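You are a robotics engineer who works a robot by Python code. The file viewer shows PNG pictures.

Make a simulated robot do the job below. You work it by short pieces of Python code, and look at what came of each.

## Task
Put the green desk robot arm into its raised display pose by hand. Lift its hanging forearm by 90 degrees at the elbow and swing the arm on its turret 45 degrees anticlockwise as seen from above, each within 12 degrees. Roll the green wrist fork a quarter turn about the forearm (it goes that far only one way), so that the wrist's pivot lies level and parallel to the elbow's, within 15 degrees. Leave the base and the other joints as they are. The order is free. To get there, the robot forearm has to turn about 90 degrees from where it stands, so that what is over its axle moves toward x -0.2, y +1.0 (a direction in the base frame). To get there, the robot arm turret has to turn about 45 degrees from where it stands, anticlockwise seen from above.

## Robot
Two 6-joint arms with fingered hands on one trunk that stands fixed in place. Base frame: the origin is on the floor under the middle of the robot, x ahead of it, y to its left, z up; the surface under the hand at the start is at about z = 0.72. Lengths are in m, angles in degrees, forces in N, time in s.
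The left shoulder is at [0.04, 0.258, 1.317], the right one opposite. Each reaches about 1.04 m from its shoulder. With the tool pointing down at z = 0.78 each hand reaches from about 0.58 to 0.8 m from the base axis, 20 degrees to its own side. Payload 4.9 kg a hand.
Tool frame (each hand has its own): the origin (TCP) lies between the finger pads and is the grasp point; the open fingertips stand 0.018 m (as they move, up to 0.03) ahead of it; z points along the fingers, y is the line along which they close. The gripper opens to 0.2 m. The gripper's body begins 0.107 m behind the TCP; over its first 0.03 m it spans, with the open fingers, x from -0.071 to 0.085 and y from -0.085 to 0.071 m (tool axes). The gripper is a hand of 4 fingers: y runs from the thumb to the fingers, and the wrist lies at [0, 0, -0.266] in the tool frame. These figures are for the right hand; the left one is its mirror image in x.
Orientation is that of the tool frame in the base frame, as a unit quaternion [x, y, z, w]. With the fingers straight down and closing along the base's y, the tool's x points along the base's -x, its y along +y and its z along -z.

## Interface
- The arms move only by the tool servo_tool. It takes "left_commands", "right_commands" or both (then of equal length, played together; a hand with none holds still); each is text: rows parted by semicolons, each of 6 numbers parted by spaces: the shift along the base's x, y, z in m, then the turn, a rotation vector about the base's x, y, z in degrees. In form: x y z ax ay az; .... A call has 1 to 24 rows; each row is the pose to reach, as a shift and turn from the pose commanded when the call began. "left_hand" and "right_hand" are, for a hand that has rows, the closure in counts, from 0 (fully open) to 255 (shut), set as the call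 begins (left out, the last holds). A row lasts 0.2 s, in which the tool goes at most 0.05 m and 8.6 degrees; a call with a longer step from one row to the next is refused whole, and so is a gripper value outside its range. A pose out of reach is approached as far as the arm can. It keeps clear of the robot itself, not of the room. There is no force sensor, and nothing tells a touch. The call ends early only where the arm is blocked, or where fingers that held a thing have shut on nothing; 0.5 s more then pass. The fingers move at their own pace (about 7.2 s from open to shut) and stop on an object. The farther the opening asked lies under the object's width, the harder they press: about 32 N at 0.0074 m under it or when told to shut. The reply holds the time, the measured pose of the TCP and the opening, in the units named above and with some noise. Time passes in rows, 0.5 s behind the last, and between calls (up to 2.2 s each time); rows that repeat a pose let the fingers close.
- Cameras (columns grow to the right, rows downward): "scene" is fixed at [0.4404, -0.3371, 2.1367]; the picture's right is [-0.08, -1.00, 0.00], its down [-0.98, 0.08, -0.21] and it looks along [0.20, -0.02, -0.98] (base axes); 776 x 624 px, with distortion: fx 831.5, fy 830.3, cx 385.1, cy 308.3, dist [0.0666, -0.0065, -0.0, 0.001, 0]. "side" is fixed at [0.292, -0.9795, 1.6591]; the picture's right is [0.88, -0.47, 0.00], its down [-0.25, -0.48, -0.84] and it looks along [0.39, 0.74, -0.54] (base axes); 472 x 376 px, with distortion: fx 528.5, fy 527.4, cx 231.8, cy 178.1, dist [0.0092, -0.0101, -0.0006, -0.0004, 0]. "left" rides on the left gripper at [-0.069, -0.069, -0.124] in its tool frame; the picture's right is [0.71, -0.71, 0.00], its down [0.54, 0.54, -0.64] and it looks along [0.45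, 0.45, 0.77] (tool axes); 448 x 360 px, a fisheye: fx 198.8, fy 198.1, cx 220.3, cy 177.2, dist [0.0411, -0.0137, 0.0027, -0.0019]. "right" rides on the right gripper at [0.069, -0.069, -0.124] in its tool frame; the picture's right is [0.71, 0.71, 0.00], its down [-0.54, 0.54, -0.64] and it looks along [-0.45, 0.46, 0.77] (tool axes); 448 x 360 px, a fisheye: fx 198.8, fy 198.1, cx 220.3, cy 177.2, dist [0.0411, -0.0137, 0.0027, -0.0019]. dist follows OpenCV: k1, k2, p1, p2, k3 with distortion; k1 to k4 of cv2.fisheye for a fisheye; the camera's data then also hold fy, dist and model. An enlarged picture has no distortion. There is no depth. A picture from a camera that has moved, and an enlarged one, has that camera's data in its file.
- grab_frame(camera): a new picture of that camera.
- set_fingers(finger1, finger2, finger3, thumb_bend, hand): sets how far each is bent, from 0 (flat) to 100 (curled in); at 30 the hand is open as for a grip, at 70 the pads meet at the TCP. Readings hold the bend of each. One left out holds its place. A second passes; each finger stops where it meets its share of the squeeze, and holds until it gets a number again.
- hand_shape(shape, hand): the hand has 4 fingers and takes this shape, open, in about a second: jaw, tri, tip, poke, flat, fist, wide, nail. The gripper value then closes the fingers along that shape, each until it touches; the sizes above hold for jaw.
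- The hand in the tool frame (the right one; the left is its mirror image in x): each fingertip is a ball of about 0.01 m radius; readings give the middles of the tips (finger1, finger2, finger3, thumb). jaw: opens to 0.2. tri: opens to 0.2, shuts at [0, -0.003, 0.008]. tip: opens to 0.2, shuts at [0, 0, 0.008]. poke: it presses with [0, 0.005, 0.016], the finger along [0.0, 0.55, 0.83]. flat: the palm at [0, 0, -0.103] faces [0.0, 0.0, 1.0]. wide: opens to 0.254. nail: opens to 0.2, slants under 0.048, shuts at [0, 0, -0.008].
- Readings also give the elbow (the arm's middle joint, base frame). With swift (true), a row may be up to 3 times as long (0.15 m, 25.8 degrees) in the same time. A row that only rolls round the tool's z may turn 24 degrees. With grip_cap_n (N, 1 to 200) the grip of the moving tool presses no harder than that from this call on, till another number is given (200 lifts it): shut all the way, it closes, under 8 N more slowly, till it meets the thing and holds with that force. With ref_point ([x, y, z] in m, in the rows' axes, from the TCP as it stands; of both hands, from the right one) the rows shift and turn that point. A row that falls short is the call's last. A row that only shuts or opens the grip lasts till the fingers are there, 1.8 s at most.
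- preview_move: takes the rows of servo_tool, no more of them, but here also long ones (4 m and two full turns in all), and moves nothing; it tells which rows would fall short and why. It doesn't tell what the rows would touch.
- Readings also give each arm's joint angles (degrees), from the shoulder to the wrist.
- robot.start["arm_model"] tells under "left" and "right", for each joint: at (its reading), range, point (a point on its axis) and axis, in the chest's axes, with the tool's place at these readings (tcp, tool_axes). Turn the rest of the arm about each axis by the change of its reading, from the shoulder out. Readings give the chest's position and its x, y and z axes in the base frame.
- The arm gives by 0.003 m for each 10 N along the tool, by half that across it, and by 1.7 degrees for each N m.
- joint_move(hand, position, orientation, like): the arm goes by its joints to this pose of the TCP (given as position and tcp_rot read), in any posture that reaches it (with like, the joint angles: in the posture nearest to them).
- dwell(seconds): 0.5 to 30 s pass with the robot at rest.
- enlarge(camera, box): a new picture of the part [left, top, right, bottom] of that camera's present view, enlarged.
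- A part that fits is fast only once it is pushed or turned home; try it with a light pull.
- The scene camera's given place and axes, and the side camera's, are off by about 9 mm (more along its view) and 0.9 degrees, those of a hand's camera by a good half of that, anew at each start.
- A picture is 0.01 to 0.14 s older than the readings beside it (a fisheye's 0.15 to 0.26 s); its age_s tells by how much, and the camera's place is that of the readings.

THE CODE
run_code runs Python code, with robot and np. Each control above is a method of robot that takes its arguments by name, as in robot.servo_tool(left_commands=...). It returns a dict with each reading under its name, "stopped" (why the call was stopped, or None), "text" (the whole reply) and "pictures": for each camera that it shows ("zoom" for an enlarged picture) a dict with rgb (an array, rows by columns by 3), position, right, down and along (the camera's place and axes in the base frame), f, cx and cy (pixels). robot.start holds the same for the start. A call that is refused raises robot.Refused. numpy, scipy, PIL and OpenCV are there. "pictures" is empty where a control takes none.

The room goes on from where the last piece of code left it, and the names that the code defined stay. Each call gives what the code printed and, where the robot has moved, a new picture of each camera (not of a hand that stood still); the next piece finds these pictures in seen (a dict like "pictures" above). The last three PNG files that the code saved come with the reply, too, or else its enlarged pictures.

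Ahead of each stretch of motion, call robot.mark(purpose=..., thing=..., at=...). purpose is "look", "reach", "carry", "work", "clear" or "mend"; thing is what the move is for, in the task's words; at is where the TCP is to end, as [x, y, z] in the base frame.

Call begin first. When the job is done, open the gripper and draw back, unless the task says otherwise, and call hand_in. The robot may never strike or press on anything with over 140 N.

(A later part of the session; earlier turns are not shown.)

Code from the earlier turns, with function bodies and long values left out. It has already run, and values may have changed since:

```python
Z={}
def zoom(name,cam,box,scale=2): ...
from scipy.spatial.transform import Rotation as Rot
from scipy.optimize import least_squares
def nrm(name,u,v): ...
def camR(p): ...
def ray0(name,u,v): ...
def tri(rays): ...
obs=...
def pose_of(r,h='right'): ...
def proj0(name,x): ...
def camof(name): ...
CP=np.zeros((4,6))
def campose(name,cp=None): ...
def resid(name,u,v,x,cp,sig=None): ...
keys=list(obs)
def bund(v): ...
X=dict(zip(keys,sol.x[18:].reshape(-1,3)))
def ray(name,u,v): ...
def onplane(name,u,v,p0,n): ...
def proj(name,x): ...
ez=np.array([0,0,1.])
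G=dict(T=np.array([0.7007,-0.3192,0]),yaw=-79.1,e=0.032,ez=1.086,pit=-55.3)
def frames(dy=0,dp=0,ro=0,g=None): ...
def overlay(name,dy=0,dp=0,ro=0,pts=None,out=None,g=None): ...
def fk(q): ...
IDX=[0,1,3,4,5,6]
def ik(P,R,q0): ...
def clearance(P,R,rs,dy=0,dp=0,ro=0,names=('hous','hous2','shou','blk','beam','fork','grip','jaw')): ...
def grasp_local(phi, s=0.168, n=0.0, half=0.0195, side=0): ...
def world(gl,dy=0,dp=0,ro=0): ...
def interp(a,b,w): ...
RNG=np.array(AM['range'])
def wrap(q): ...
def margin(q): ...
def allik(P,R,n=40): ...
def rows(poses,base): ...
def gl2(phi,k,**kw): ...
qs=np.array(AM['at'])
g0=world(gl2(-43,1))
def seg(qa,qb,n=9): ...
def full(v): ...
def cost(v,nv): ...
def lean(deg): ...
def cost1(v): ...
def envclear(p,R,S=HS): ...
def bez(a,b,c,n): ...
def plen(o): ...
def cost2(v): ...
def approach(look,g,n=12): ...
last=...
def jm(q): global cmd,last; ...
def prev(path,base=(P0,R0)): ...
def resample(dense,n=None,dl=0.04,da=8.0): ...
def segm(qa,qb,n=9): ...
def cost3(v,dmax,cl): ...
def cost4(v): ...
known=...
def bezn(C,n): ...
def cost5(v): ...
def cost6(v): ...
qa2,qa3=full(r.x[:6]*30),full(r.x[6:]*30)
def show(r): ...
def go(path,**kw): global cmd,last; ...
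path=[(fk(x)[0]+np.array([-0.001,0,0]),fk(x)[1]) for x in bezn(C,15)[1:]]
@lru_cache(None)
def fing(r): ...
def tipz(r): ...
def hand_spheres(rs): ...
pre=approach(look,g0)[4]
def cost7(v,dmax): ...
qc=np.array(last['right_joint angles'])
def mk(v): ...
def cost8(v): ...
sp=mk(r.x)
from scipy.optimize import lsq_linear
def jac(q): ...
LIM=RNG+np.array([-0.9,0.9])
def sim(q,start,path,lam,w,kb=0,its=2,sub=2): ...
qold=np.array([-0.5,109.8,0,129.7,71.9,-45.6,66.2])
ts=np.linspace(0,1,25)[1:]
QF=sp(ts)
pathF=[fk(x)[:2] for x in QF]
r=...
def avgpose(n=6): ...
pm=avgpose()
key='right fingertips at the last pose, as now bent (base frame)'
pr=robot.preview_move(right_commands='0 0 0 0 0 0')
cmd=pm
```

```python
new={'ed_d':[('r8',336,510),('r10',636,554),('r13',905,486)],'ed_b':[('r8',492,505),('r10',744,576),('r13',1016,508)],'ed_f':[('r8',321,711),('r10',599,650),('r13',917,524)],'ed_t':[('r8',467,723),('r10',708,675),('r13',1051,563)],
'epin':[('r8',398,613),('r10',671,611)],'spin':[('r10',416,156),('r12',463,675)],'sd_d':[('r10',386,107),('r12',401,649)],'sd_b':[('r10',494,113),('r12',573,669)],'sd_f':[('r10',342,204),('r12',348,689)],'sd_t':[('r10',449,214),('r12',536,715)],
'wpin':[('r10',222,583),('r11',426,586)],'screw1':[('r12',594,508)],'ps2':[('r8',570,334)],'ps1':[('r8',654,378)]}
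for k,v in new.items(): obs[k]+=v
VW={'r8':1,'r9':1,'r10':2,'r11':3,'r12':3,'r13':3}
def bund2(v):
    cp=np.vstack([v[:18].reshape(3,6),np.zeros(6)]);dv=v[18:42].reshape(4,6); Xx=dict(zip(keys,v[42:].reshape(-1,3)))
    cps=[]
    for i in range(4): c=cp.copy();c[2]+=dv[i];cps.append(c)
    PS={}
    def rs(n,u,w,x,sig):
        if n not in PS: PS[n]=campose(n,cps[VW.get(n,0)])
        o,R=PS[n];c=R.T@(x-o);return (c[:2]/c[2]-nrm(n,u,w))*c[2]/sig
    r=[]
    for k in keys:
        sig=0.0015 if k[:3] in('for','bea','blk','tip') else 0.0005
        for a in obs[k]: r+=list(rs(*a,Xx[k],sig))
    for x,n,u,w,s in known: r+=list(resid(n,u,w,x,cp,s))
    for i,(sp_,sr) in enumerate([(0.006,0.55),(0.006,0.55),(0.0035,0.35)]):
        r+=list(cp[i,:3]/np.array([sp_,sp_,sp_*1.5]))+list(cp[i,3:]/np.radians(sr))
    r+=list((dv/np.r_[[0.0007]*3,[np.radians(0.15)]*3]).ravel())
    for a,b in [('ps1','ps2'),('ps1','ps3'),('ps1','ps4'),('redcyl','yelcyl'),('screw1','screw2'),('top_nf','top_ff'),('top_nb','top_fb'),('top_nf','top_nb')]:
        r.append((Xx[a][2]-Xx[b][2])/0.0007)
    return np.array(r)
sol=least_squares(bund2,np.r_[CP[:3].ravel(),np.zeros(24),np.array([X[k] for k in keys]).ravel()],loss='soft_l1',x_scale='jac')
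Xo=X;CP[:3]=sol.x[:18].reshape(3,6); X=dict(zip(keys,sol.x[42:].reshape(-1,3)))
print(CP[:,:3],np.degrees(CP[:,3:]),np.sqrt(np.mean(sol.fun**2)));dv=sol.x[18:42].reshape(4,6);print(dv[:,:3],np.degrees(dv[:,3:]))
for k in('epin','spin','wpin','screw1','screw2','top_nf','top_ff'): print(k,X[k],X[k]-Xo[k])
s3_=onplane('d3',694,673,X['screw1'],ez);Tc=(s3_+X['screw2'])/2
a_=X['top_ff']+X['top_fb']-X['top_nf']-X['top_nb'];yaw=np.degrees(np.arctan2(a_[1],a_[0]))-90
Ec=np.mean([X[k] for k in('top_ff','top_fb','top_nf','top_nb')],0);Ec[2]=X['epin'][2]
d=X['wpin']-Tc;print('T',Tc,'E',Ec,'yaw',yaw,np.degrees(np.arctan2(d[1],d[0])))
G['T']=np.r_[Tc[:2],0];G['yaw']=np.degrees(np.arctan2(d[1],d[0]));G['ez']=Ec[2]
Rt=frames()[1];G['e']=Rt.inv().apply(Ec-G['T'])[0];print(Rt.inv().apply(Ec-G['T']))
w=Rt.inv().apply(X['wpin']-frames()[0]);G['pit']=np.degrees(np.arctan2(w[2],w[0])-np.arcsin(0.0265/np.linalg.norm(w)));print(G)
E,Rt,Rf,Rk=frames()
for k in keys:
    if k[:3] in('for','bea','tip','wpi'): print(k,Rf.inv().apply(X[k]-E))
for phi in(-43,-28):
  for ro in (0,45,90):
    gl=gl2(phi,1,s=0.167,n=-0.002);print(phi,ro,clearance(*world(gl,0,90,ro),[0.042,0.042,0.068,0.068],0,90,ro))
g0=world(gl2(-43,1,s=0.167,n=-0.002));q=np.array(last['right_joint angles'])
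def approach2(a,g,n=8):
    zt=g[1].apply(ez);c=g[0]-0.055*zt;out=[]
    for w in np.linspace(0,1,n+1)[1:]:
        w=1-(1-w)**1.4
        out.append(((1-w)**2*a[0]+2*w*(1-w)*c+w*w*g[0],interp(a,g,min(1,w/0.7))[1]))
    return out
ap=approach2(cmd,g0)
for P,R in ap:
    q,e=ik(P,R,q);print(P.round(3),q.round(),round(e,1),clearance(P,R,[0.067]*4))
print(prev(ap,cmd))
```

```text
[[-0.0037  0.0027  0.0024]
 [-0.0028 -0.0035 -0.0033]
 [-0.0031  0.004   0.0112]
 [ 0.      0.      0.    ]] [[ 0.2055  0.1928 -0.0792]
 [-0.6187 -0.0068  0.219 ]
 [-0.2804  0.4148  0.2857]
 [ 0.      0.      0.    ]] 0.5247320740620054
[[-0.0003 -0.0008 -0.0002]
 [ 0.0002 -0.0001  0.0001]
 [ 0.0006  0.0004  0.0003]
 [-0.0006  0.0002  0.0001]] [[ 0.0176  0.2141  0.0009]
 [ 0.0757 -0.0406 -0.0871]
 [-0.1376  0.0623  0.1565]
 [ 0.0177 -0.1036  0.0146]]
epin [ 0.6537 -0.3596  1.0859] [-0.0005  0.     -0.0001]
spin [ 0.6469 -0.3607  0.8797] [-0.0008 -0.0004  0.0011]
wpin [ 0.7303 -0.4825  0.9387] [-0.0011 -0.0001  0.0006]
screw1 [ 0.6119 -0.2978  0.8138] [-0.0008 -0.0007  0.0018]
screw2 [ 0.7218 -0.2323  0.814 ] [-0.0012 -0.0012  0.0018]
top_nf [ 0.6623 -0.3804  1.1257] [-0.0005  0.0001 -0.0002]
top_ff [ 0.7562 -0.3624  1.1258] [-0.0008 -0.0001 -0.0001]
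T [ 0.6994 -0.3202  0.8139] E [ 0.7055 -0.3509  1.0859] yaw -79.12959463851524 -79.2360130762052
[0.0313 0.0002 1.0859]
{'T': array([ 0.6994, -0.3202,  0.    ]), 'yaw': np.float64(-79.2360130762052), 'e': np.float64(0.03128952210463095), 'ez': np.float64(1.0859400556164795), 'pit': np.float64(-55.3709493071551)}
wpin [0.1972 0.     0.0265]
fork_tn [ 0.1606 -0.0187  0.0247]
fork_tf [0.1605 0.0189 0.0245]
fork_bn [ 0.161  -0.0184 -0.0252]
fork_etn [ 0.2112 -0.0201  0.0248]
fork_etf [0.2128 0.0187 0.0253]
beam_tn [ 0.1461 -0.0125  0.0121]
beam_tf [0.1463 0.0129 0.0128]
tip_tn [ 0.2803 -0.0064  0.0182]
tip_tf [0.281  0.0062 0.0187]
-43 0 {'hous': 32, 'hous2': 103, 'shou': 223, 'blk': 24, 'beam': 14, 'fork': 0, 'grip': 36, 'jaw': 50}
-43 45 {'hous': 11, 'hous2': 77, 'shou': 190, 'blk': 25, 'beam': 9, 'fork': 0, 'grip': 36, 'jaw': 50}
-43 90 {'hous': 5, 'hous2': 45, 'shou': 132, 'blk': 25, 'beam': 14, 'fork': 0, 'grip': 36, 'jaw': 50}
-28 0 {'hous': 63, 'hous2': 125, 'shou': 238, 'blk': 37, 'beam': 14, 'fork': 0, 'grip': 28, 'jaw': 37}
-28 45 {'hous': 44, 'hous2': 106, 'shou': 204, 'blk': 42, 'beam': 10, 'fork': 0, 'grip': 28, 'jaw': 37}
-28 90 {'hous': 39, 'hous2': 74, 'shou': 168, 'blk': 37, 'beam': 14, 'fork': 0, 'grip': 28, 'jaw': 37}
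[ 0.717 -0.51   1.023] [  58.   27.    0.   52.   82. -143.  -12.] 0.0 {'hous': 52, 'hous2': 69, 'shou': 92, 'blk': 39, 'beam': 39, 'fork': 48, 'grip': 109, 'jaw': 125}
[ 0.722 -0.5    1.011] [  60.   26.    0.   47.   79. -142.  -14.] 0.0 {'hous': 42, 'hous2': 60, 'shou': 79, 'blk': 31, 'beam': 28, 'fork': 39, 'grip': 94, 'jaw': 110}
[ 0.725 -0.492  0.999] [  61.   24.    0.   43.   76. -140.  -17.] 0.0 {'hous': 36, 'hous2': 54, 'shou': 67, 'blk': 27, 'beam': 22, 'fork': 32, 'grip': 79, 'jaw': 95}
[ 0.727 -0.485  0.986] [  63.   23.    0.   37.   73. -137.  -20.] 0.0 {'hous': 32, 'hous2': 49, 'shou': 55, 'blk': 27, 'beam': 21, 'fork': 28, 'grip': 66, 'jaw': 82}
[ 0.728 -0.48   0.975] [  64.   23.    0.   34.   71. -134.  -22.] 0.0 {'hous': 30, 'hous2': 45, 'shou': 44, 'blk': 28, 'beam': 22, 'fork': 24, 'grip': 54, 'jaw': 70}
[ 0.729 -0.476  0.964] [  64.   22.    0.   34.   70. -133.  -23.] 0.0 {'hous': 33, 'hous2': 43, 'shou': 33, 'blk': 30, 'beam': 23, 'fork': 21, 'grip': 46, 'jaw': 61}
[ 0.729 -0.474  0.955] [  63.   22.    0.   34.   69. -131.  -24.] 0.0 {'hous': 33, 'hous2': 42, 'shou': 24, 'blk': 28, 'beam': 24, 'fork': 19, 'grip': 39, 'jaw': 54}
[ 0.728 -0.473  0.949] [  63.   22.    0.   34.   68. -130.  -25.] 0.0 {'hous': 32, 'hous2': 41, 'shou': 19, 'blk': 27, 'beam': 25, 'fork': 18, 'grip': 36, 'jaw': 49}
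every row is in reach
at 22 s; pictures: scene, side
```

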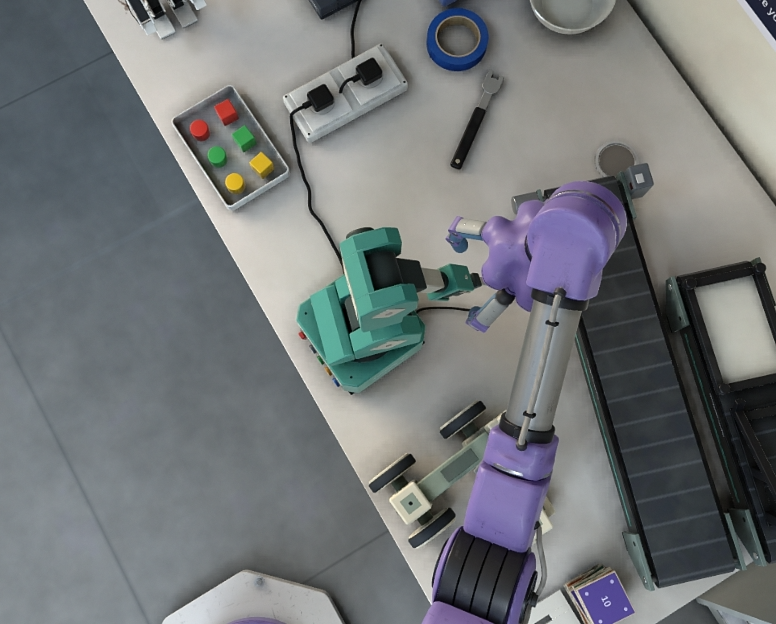

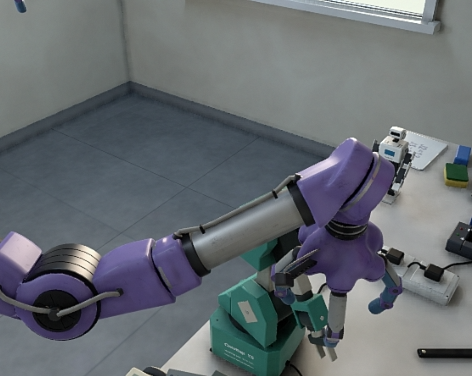

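```python
robot.mark(purpose='reach',thing='green wrist fork',at=[float(v) for v in g0[0]])
r=go(ap)
def tipsW(r): P,R=pose_of(r);return P+R.apply(np.array(r['right_fingertips']))
print(Rf.inv().apply(tipsW(r)-E))
zoom('r14','right',[215,60,335,215],2.2);zoom('d9','side',[250,250,390,376],2.2)
overlay('r14',pts=tipsW(r),out='r14.png')
```

```text
t 23.8 stopped None pos [0.7279, -0.4728, 0.9483] err mm [-0.5 -0.3 -0.6] deg [-0.3  0.   0.2]
 q [62.5, 21.8, 0.0, 33.7, 68.1, -130.4, -24.8] gap 0.1159 bend [47.0, 47.0, 47.0, 47.0]
 tips [[0.0662, 0.0001, 0.0079], [0.0006, 0.0679, 0.0085], [-0.068, 0.0002, 0.0083], [0.0001, -0.0683, 0.0079]]
[[ 0.155  -0.0475 -0.0139]
 [ 0.1542  0.0469 -0.0158]
 [ 0.2242  0.0478  0.0504]
 [ 0.2243 -0.0488  0.0512]]
r14 464.3 60.9 348.3 (448, 448, 3)
d9 1575.7 -27.0 -214.9 (376, 472, 3)
at 24 s; pictures: scene, right, side, d9.png, r14.png
```

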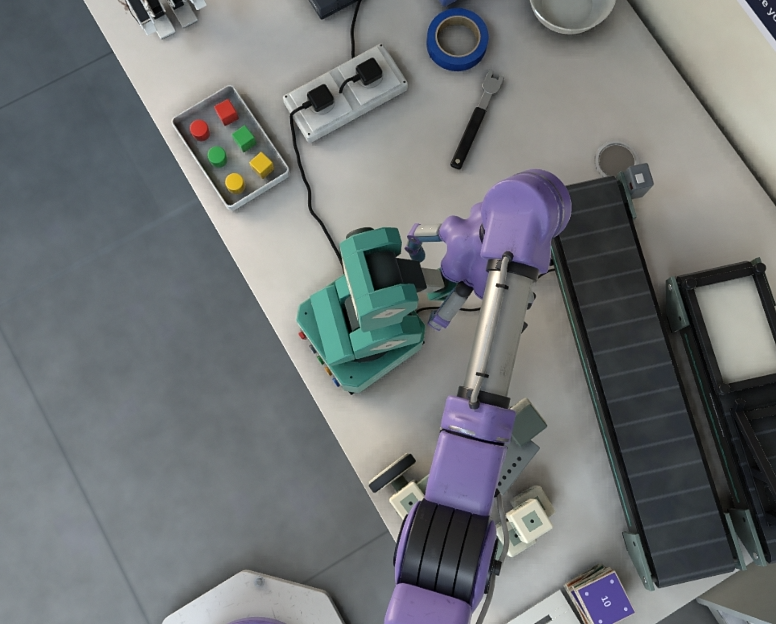

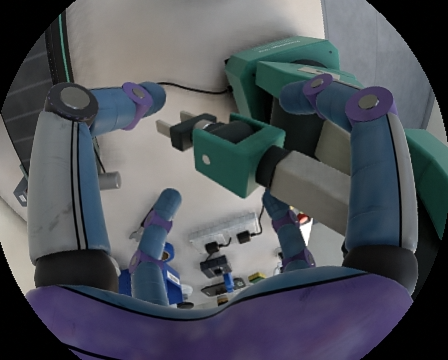

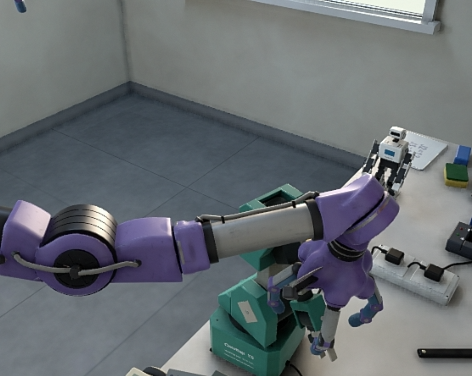

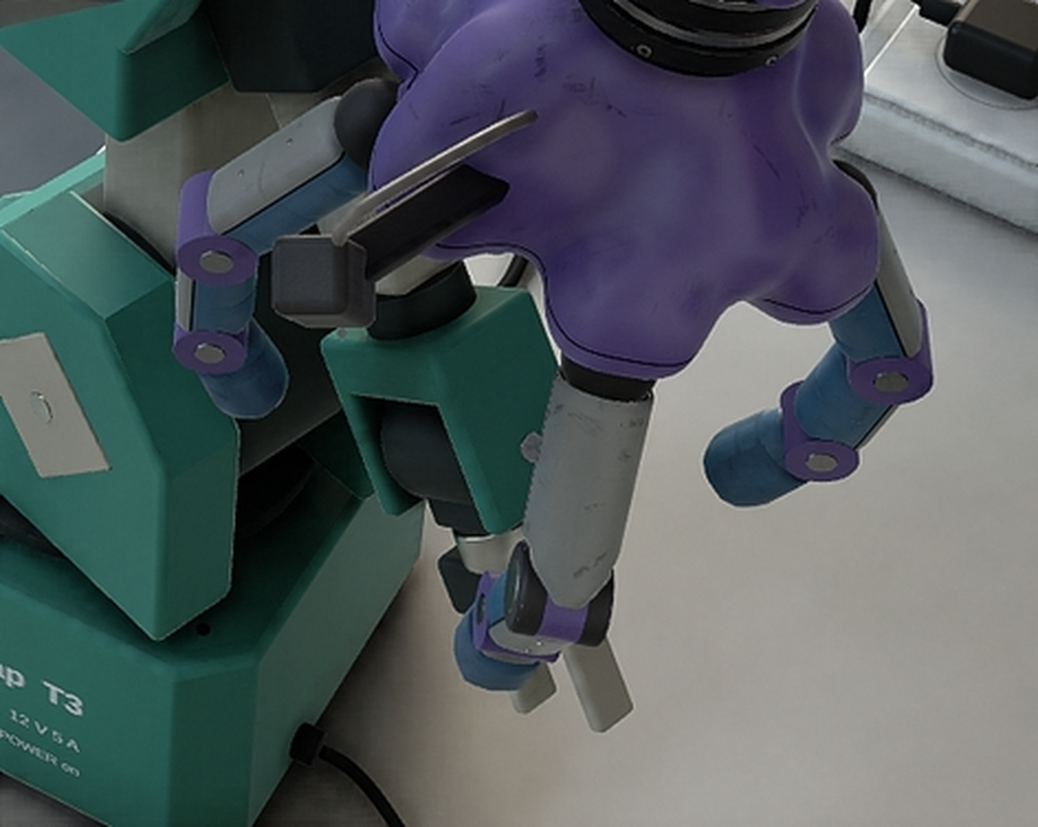

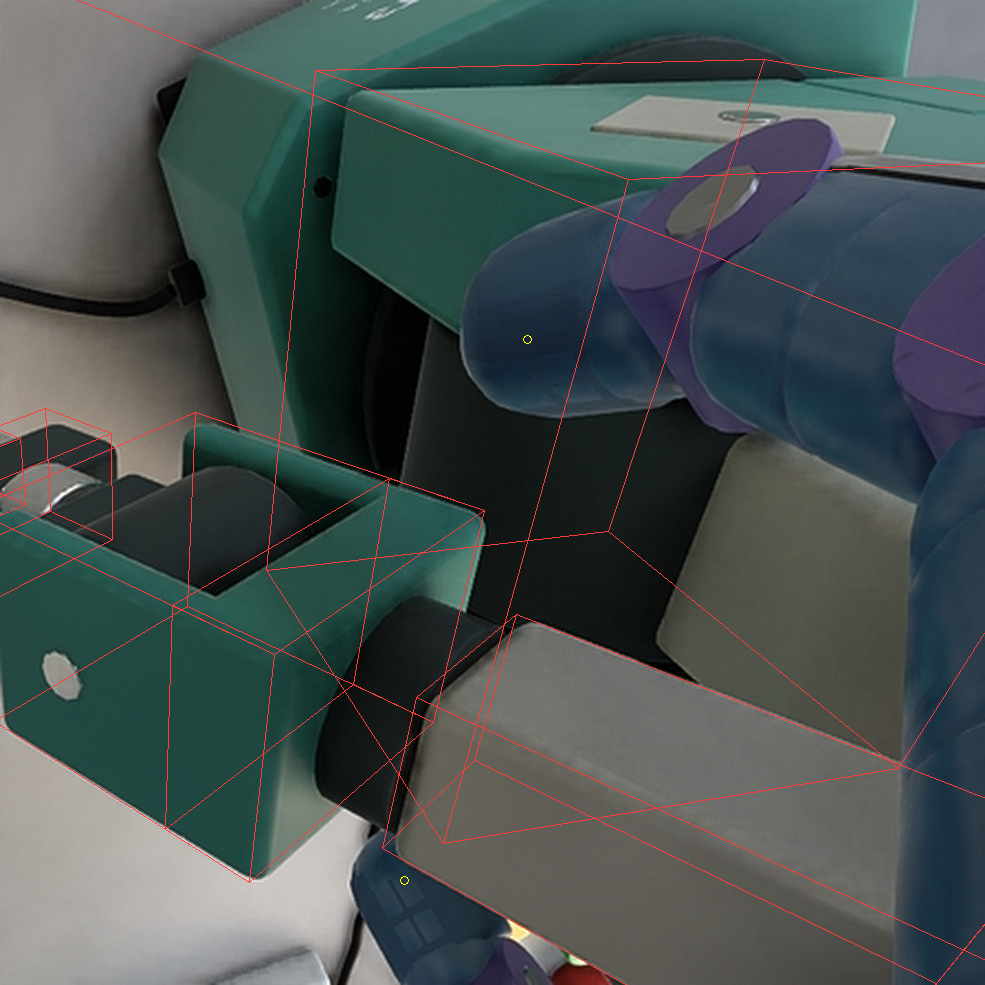

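```python
r=robot.set_fingers(finger1=62,finger2=62,hand='right');last=r;show(r)
print(Rf.inv().apply(tipsW(r)-E))
print([l for l in r['text'].split('\n') if not l.startswith(('left_','right_','chest'))])
zoom('r15','right',[150,80,320,220],2.2)
overlay('r15',pts=tipsW(r),out='r15.png')
```

```text
t 25.1 stopped None pos [0.7287, -0.471, 0.9488] err mm [ 0.3  1.5 -0.1] deg [-0.3  0.   0.2]
 q [62.4, 21.8, 0.0, 33.9, 68.3, -130.4, -24.7] gap 0.0611 bend [58.0, 58.0, 47.0, 47.0]
 tips [[0.0382, -0.0013, 0.0117], [-0.001, 0.0375, 0.0105], [-0.068, 0.0002, 0.0083], [0.0001, -0.0683, 0.0079]]
[[ 0.1714 -0.0275 -0.0036]
 [ 0.1707  0.0277 -0.0027]
 [ 0.2229  0.049   0.0494]
 [ 0.223  -0.0476  0.0502]]
['clock: 25.1']
r15 453.5 180.1 301.0 (448, 448, 3)
at 25 s; pictures: scene, right, side, r15.png
```

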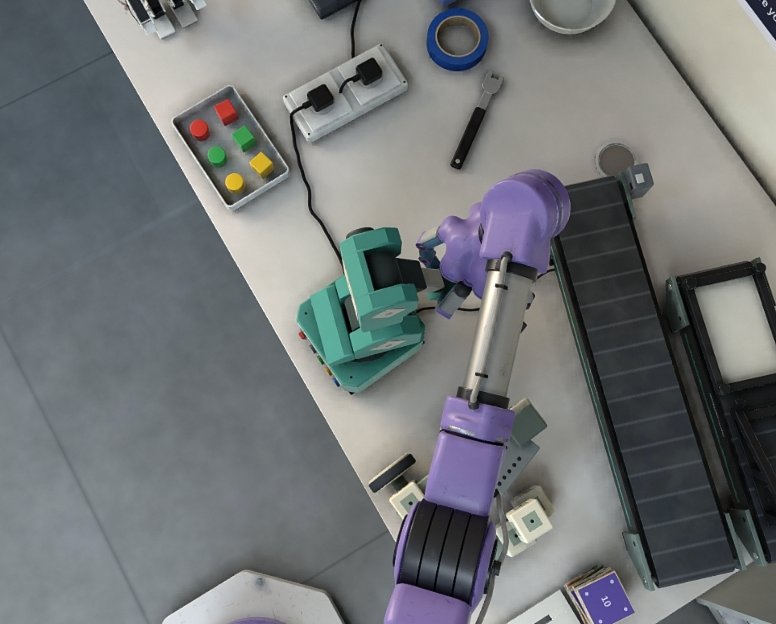

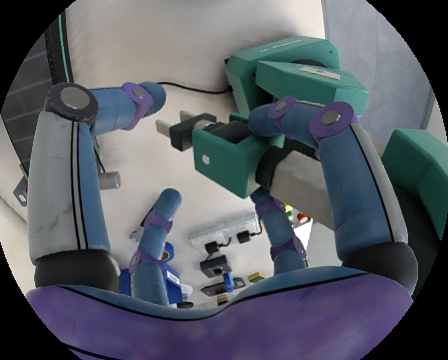

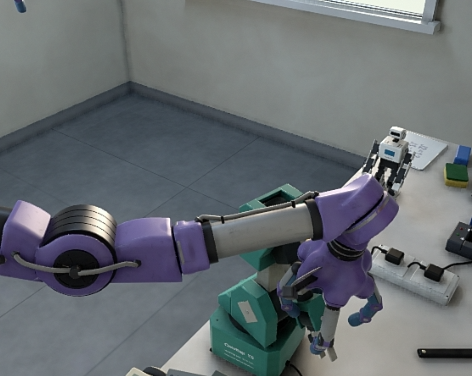

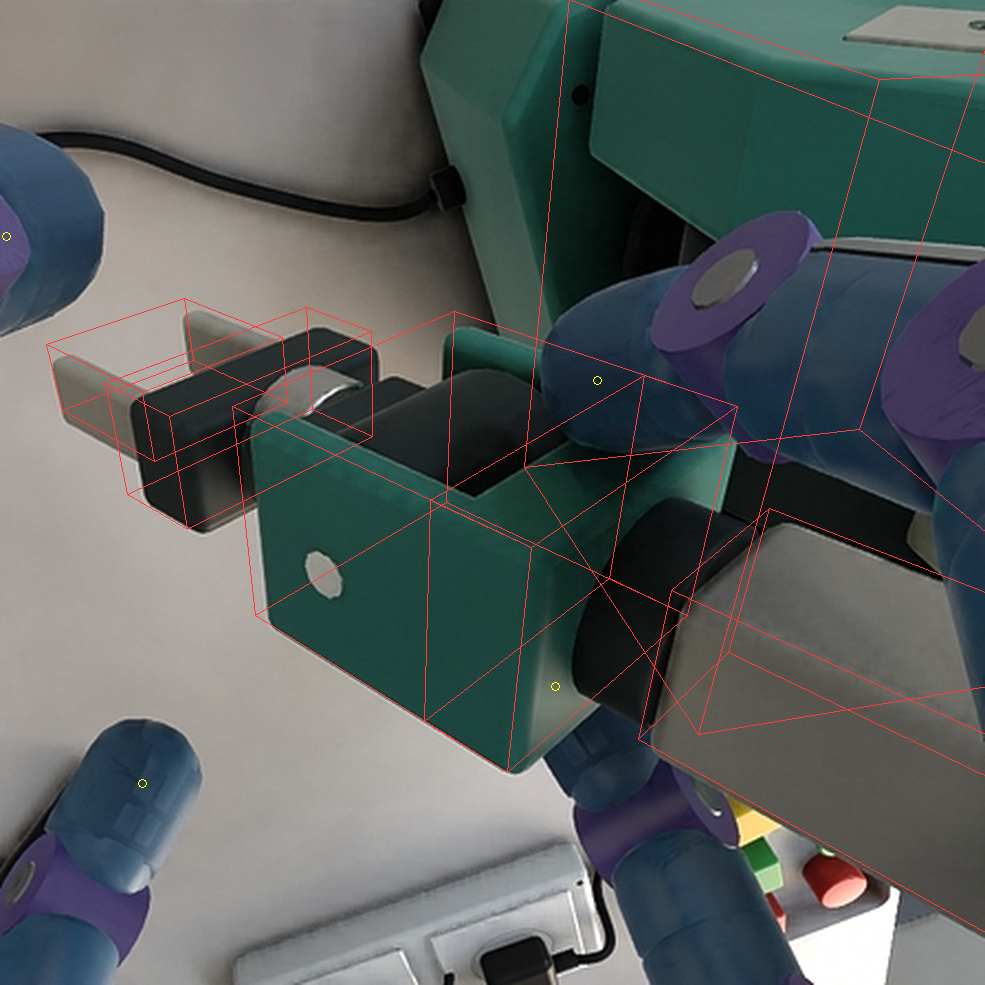

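```python
ft=np.array(last['right_fingertips']);pin_t=(ft[0]+ft[1])/2
pin_l=Rf.inv().apply(cmd[0]+cmd[1].apply(pin_t)-E);print(pin_l)
def held(dy,dp,ro,phi=None):
    phi=-43+15*min(1,dp/90) if phi is None else phi
    Rl=gl2(phi,1)[1];return world((pin_l-Rl.apply(pin_t),Rl),dy,dp,ro)
def ease(a,b,n): w=np.linspace(0,1,n+1)[1:];return a+(b-a)*(0.5*w+0.5*w*w*(3-2*w))
print(prev([held(0,d,0) for d in range(10,91,10)]+[held(d,90,0) for d in(15,30,45)]+[held(45,90,d) for d in range(10,101,10)],cmd))
robot.mark(purpose='work',thing='robot forearm',at=[float(v) for v in held(0,90,0)[0]])
r=go([held(0,d,0) for d in ease(0,30,8)])
zoom('r16','right',[150,60,400,250],2.2);overlay('r16',0,30,0,pts=tipsW(r),out='r16.png')
zoom('d10','side',[190,170,410,376],2.2);overlay('d10',0,30,0,pts=[X['screw1'],X['spin'],X['epin']],out='d10.png')
```

```text
[ 0.1717 -0.0004 -0.0018]
every row is in reach
t 27.2 stopped None pos [0.7364, -0.5234, 1.0242] err mm [-2.   1.7 -3. ] deg [0.3 0.2 0.5]
 q [58.4, 19.1, 0.0, 53.4, 50.9, -137.4, -20.6] gap 0.0601 bend [59.0, 58.0, 47.0, 47.0]
 tips [[0.0363, -0.0015, 0.0103], [-0.003, 0.038, 0.0105], [-0.068, 0.0002, 0.0083], [0.0001, -0.0683, 0.0079]]
r16 239.5 98.9 274.9 (448, 448, 3)
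d10 963.5 111.7 14.7 (376, 472, 3)
at 27 s; pictures: scene, right, side, r16.png, d10.png
```

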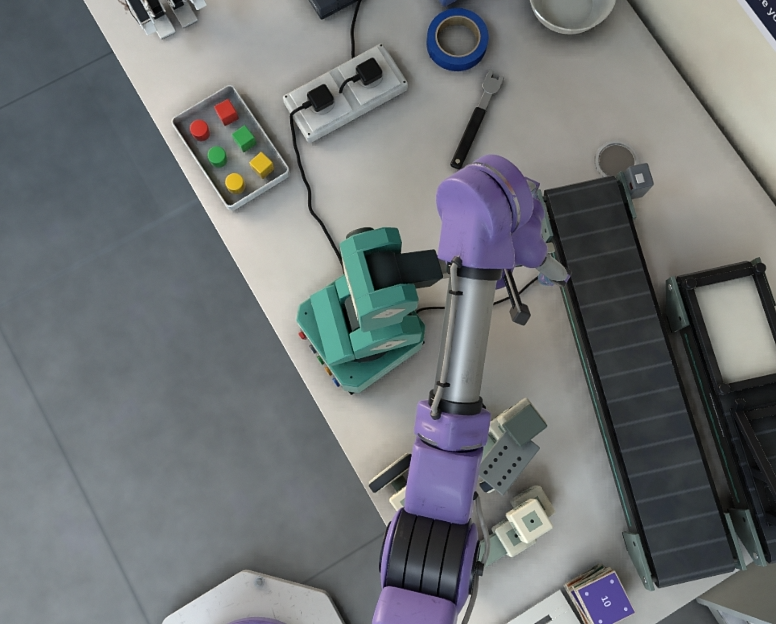

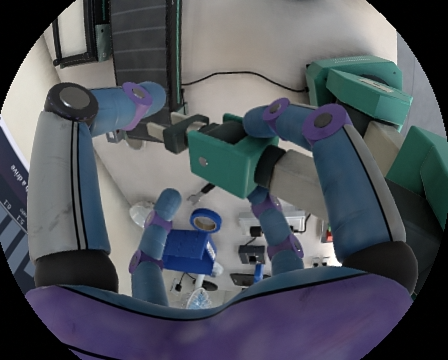

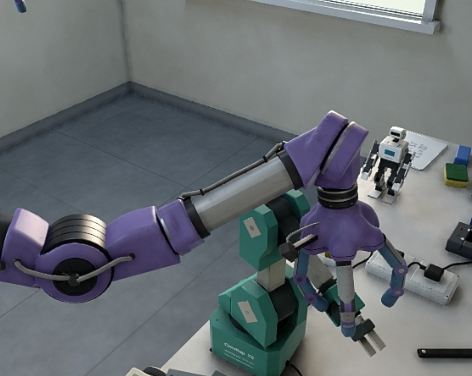

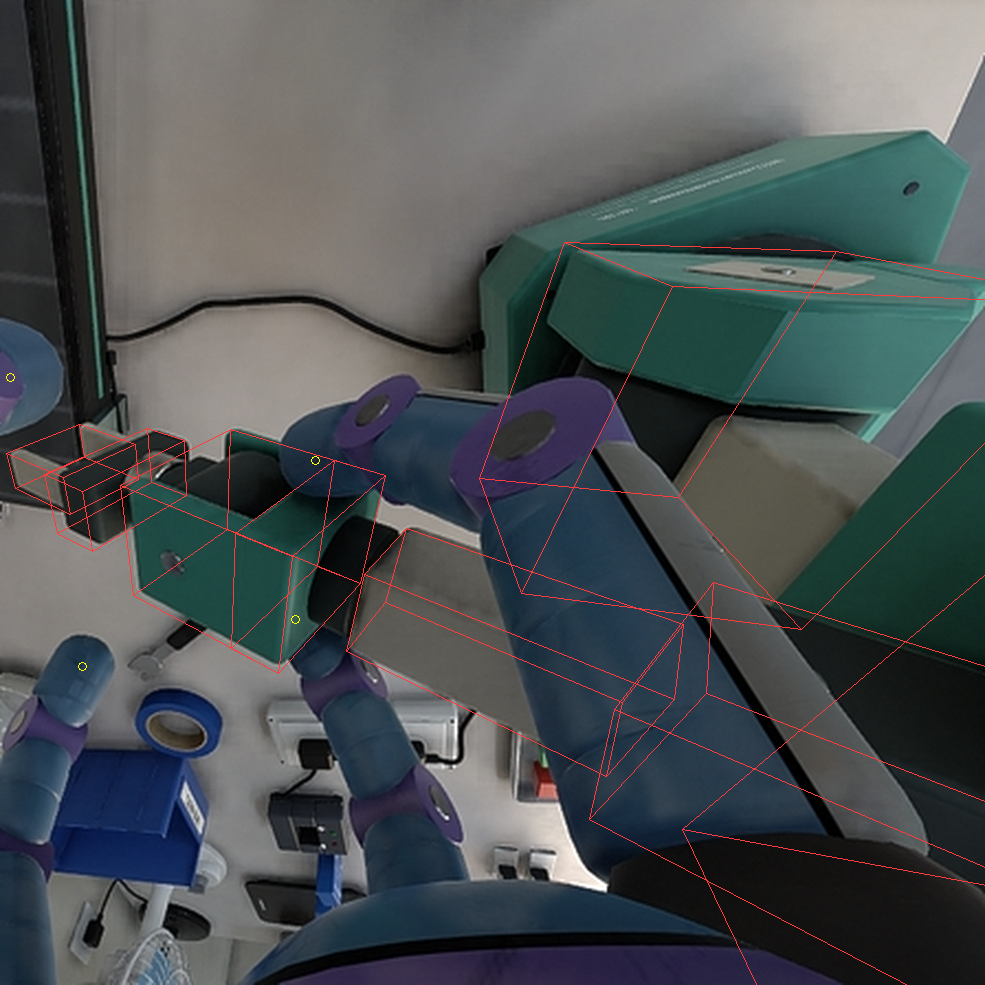

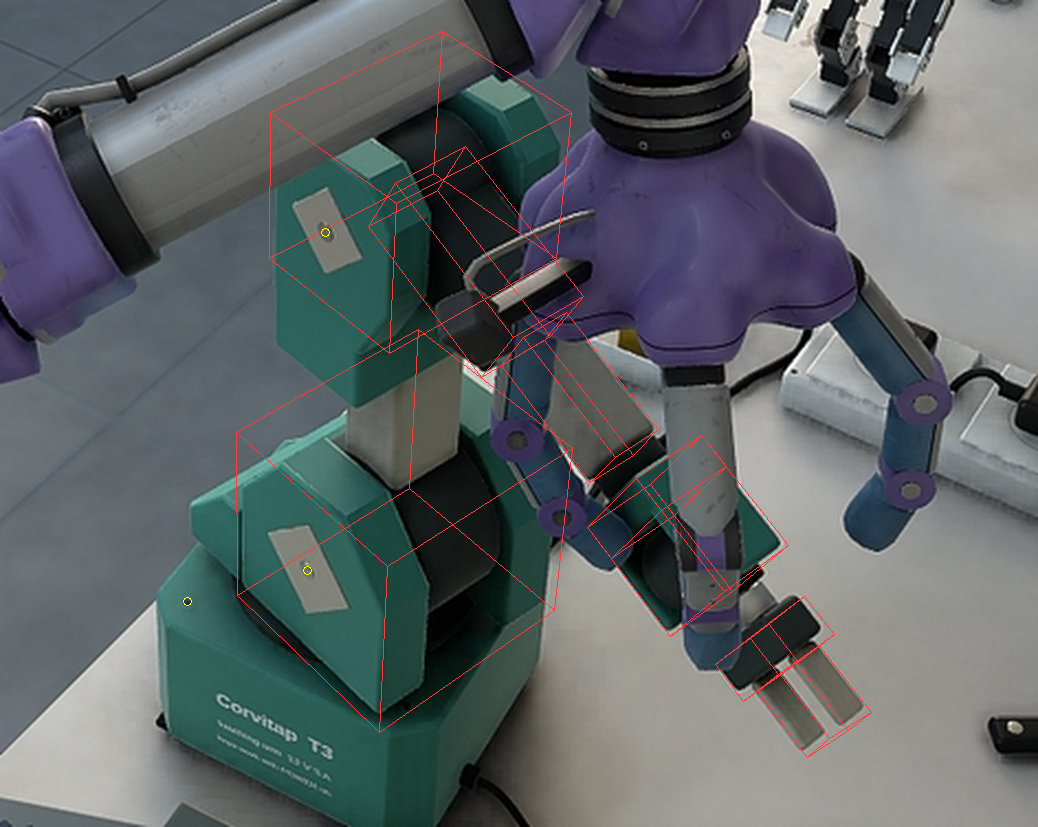

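```python
r=go([held(0,d,0) for d in ease(30,91,13)])
zoom('r17','right',[150,60,400,250],2.2);overlay('r17',0,90,0,pts=tipsW(r),out='r17.png')
zoom('d11','side',[190,100,440,376],2.2);overlay('d11',0,90,0,pts=[X['screw1'],X['spin'],X['epin']],out='d11.png')
```

```text
t 30.3 stopped None pos [0.7313, -0.4902, 1.213] err mm [-0.5  0.4  0.4] deg [0.1 0.4 0.1]
 q [51.8, -0.2, 0.0, 76.4, -20.9, -121.7, -42.1] gap 0.0593 bend [59.0, 58.0, 47.0, 47.0]
 tips [[0.0346, -0.0024, 0.0112], [-0.0033, 0.0376, 0.0102], [-0.068, 0.0002, 0.0083], [0.0001, -0.0683, 0.0079]]
r17 239.5 98.9 274.9 (448, 448, 3)
d11 719.2 130.4 106.4 (376, 472, 3)
at 30 s; pictures: scene, right, side, r17.png, d11.png
```

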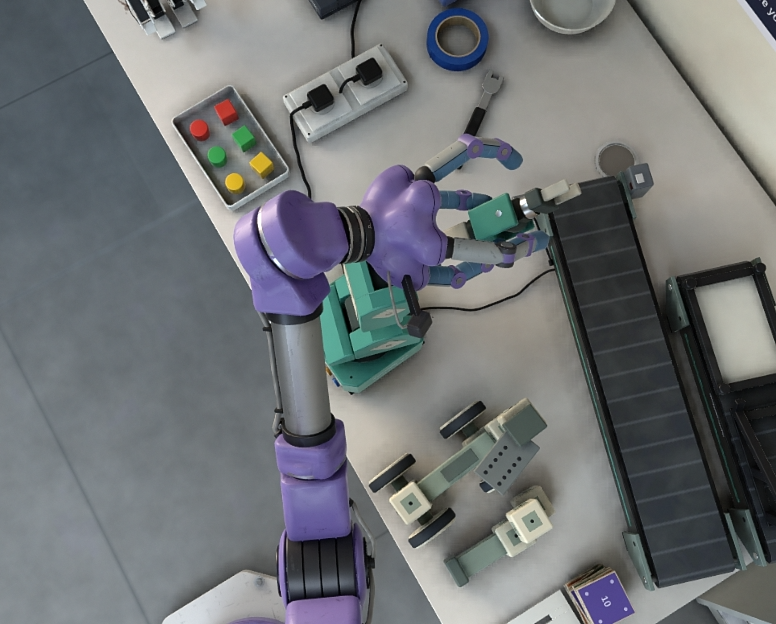

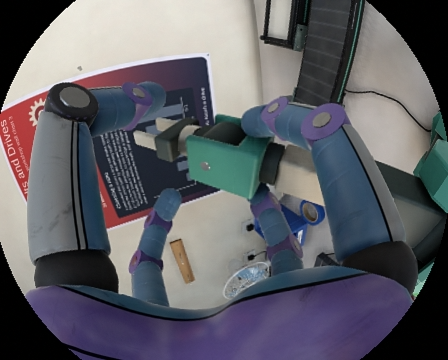

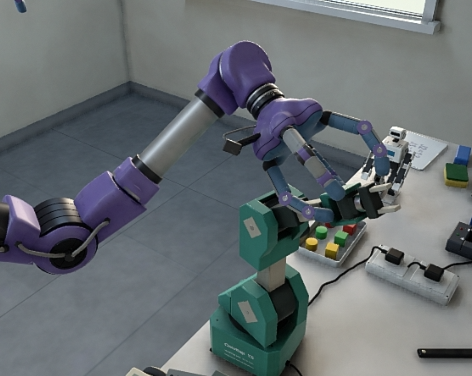

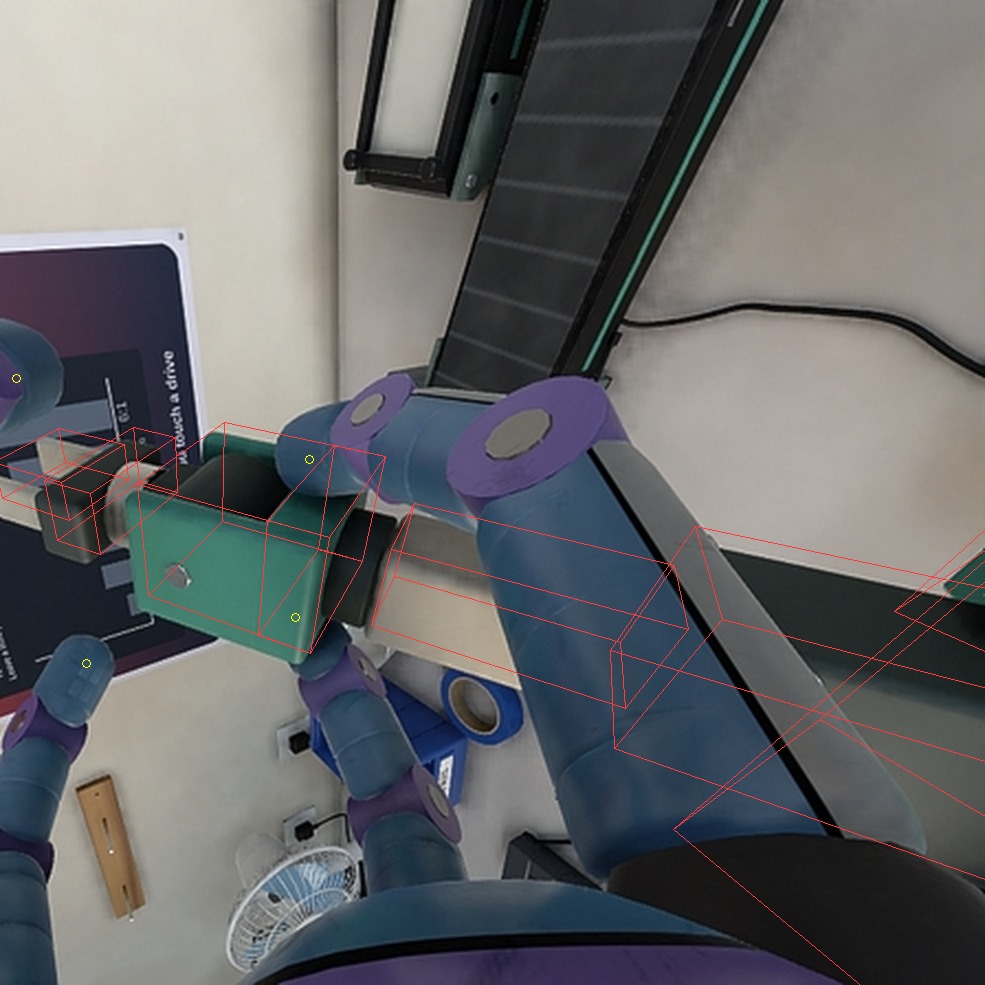

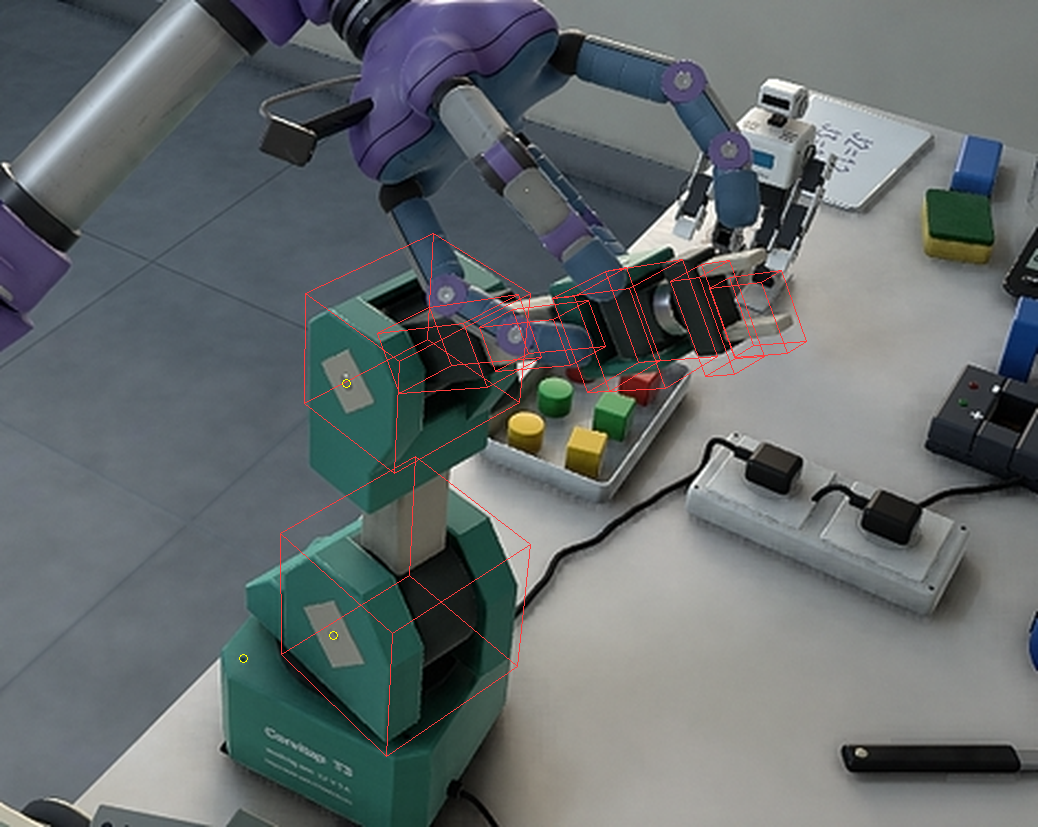

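```python
zoom('s10','scene',[440,160,600,290],1.4);zoom('d12','side',[230,165,410,310],2.4);zoom('r18','right',[125,85,305,215],2.4)
print(proj('d12',np.array([X['epin'],X['spin']])))
```

```text
s10 4022.6 -261.8 716.6 (628, 776, 3)
d12 1368.9 7.6 33.9 (376, 472, 3)
r18 431.1 239.0 295.2 (448, 448, 3)
[[142.0102 391.0974]
 [113.4588 915.2854]]
at 30 s; pictures: s10.png, d12.png, r18.png
```

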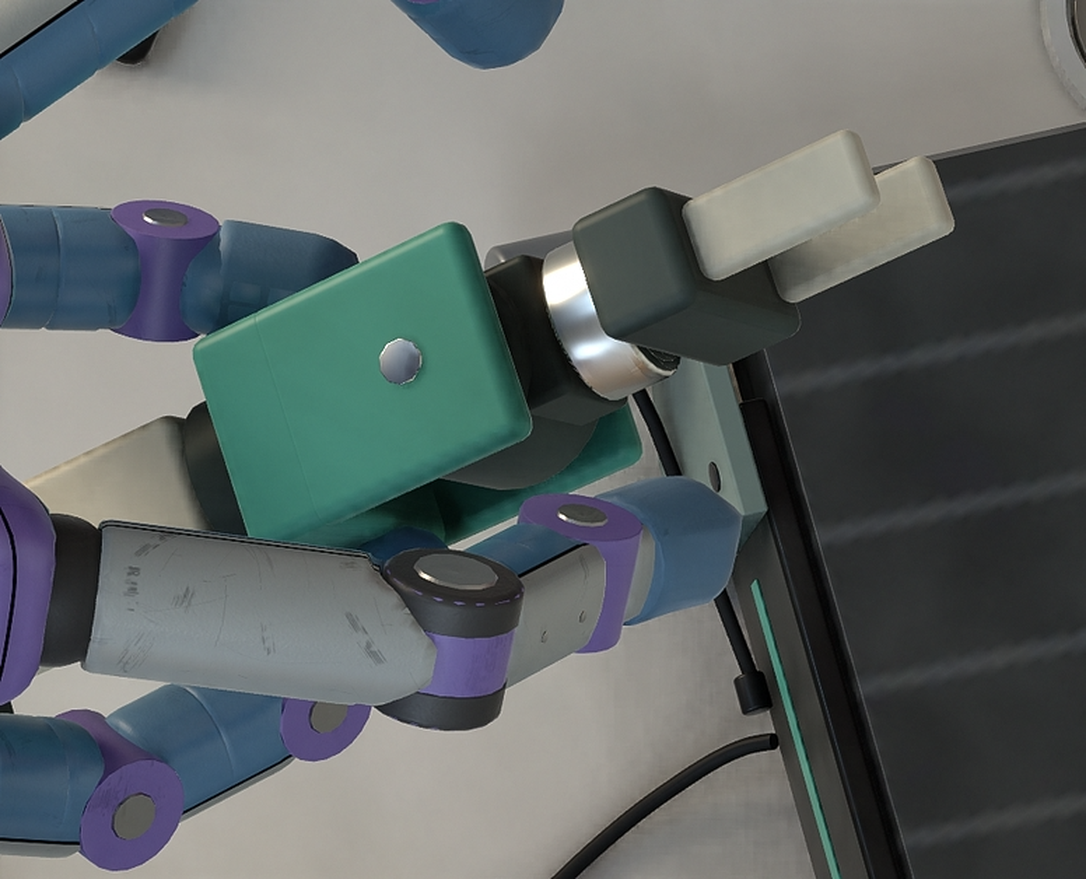

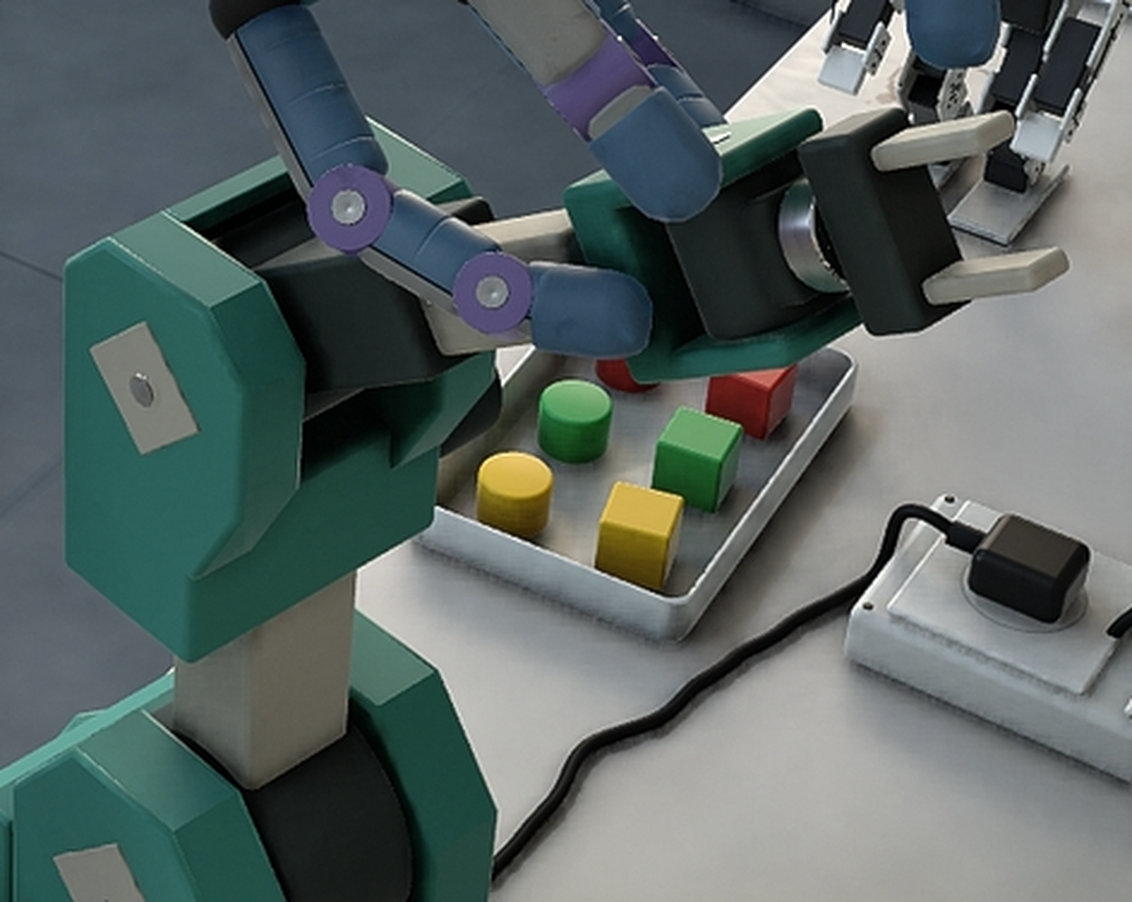

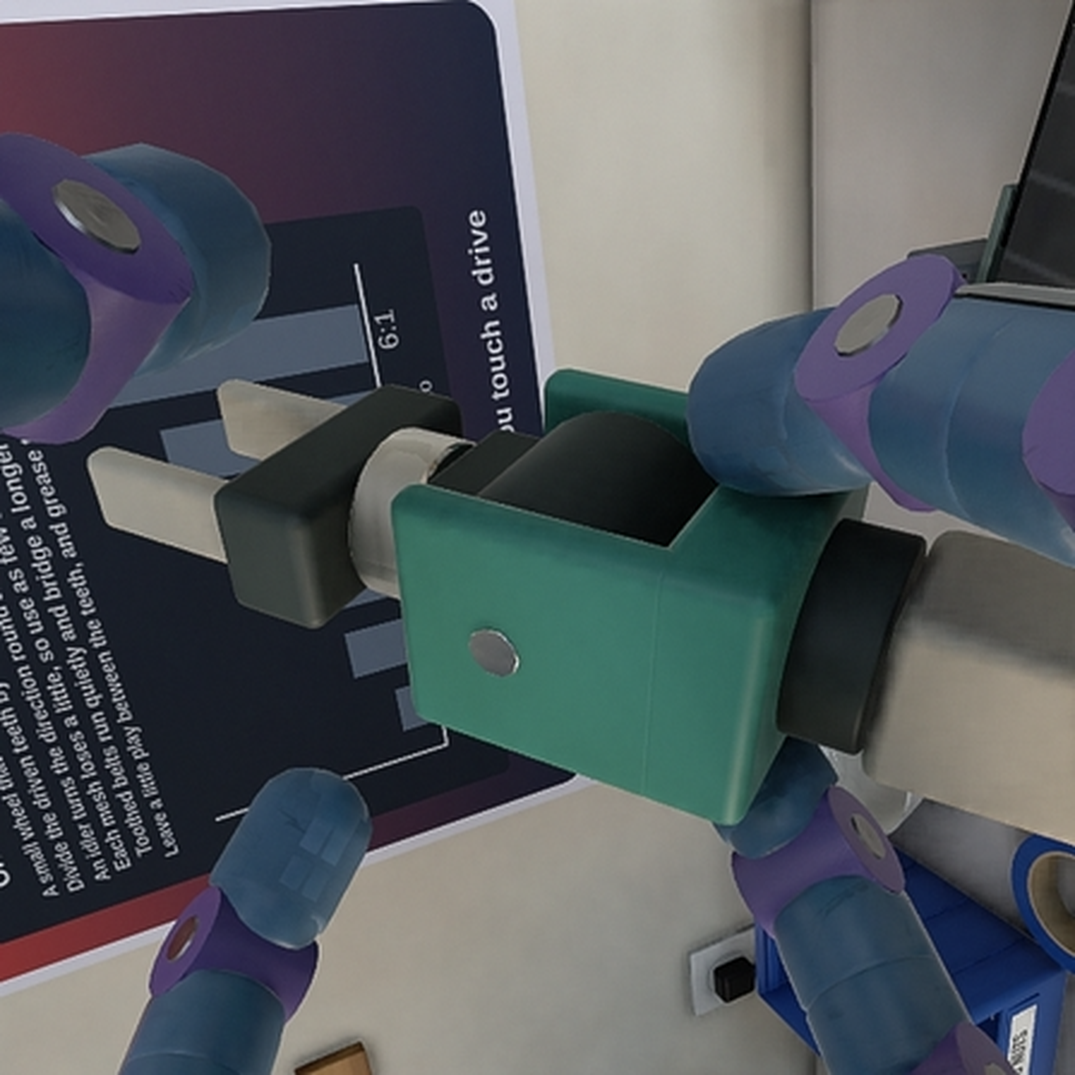

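```python
PIN=np.array([0.1972,0,0.0265])
def fitstate(ob,x0):
    def f(v):
        F=frames(*v);return np.concatenate([resid(n,u,w,F[0]+F[fi].apply(p),CP,s) for fi,p,n,u,w,s in ob])
    s=least_squares(f,x0,loss='soft_l1');print('state',s.x.round(1),'res',s.fun.round(1));return s.x
def tipsF(r,stt): F=frames(*stt);return F[3].inv().apply(tipsW(r)-F[0])
S1=fitstate([(3,PIN,'s10',400,361,5e-4),(3,PIN,'r18',494,652,7e-4),(3,PIN,'d12',716,133,1e-3),(3,[0.2815,-0.0065,0.0175],'s10',870,205,1e-3),(3,[0.2815,-0.0065,-0.0175],'s10',953,226,1e-3),(3,[0.2815,0.0065,0.0175],'d12',1008,114,1e-3),(3,[0.2815,0.0065,-0.0175],'d12',1067,268,1e-3),(3,[0.2135,-0.0185,-0.021],'r18',553,372,1e-3),(3,[0.2135,-0.0185,0.0245],'r18',399,492,1e-3)],[0,90,0])
print(tipsF(last,S1))
```

```text
state [-0.3 92.2 -1.3] res [-0.5  1.   2.2  0.4 -0.5  1.2  1.1 -0.1  1.3  1.7  1.3 -0.4  0.7 -0.9  0.   0.3 -0.   1.6]
[[ 0.1745 -0.0257 -0.0041]
 [ 0.1722  0.0293 -0.0027]
 [ 0.2357  0.0485  0.0318]
 [ 0.2367 -0.048   0.0301]]
at 30 s; pictures: none, as the robot has not moved
```

```python
pin_l[0]-=0.0007
robot.mark(purpose='work',thing='robot arm turret',at=[float(v) for v in held(45,91,0)[0]])
r=go([held(d,91,0) for d in ease(0,45.5,14)])
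zoom('s11','scene',[285,90,545,410],1.4);zoom('d13','side',[190,90,440,376],2.4);zoom('r19','right',[125,85,305,215],2.4)
for n in('s11','d13','r19'): overlay(n,45,92,0,pts=[X['screw1'],X['screw2']],out=n+'.png')
```

```text
t 33.5 stopped None pos [0.8418, -0.4144, 1.2129] err mm [-1.5  1.8  0.7] deg [-0.5  0.2  0. ]
 q [46.2, 3.1, 0.0, 87.0, -1.1, -90.5, -84.1] gap 0.058 bend [59.0, 59.0, 47.0, 47.0]
 tips [[0.0357, -0.0041, 0.011], [-0.0021, 0.0346, 0.0104], [-0.068, 0.0002, 0.0083], [0.0001, -0.0683, 0.0079]]
s11 1636.6 329.5 428.1 (628, 776, 3)
d13 694.1 142.4 115.8 (376, 472, 3)
r19 431.1 239.0 295.2 (448, 448, 3)
at 34 s; pictures: scene, right, side, s11.png, d13.png, r19.png
```

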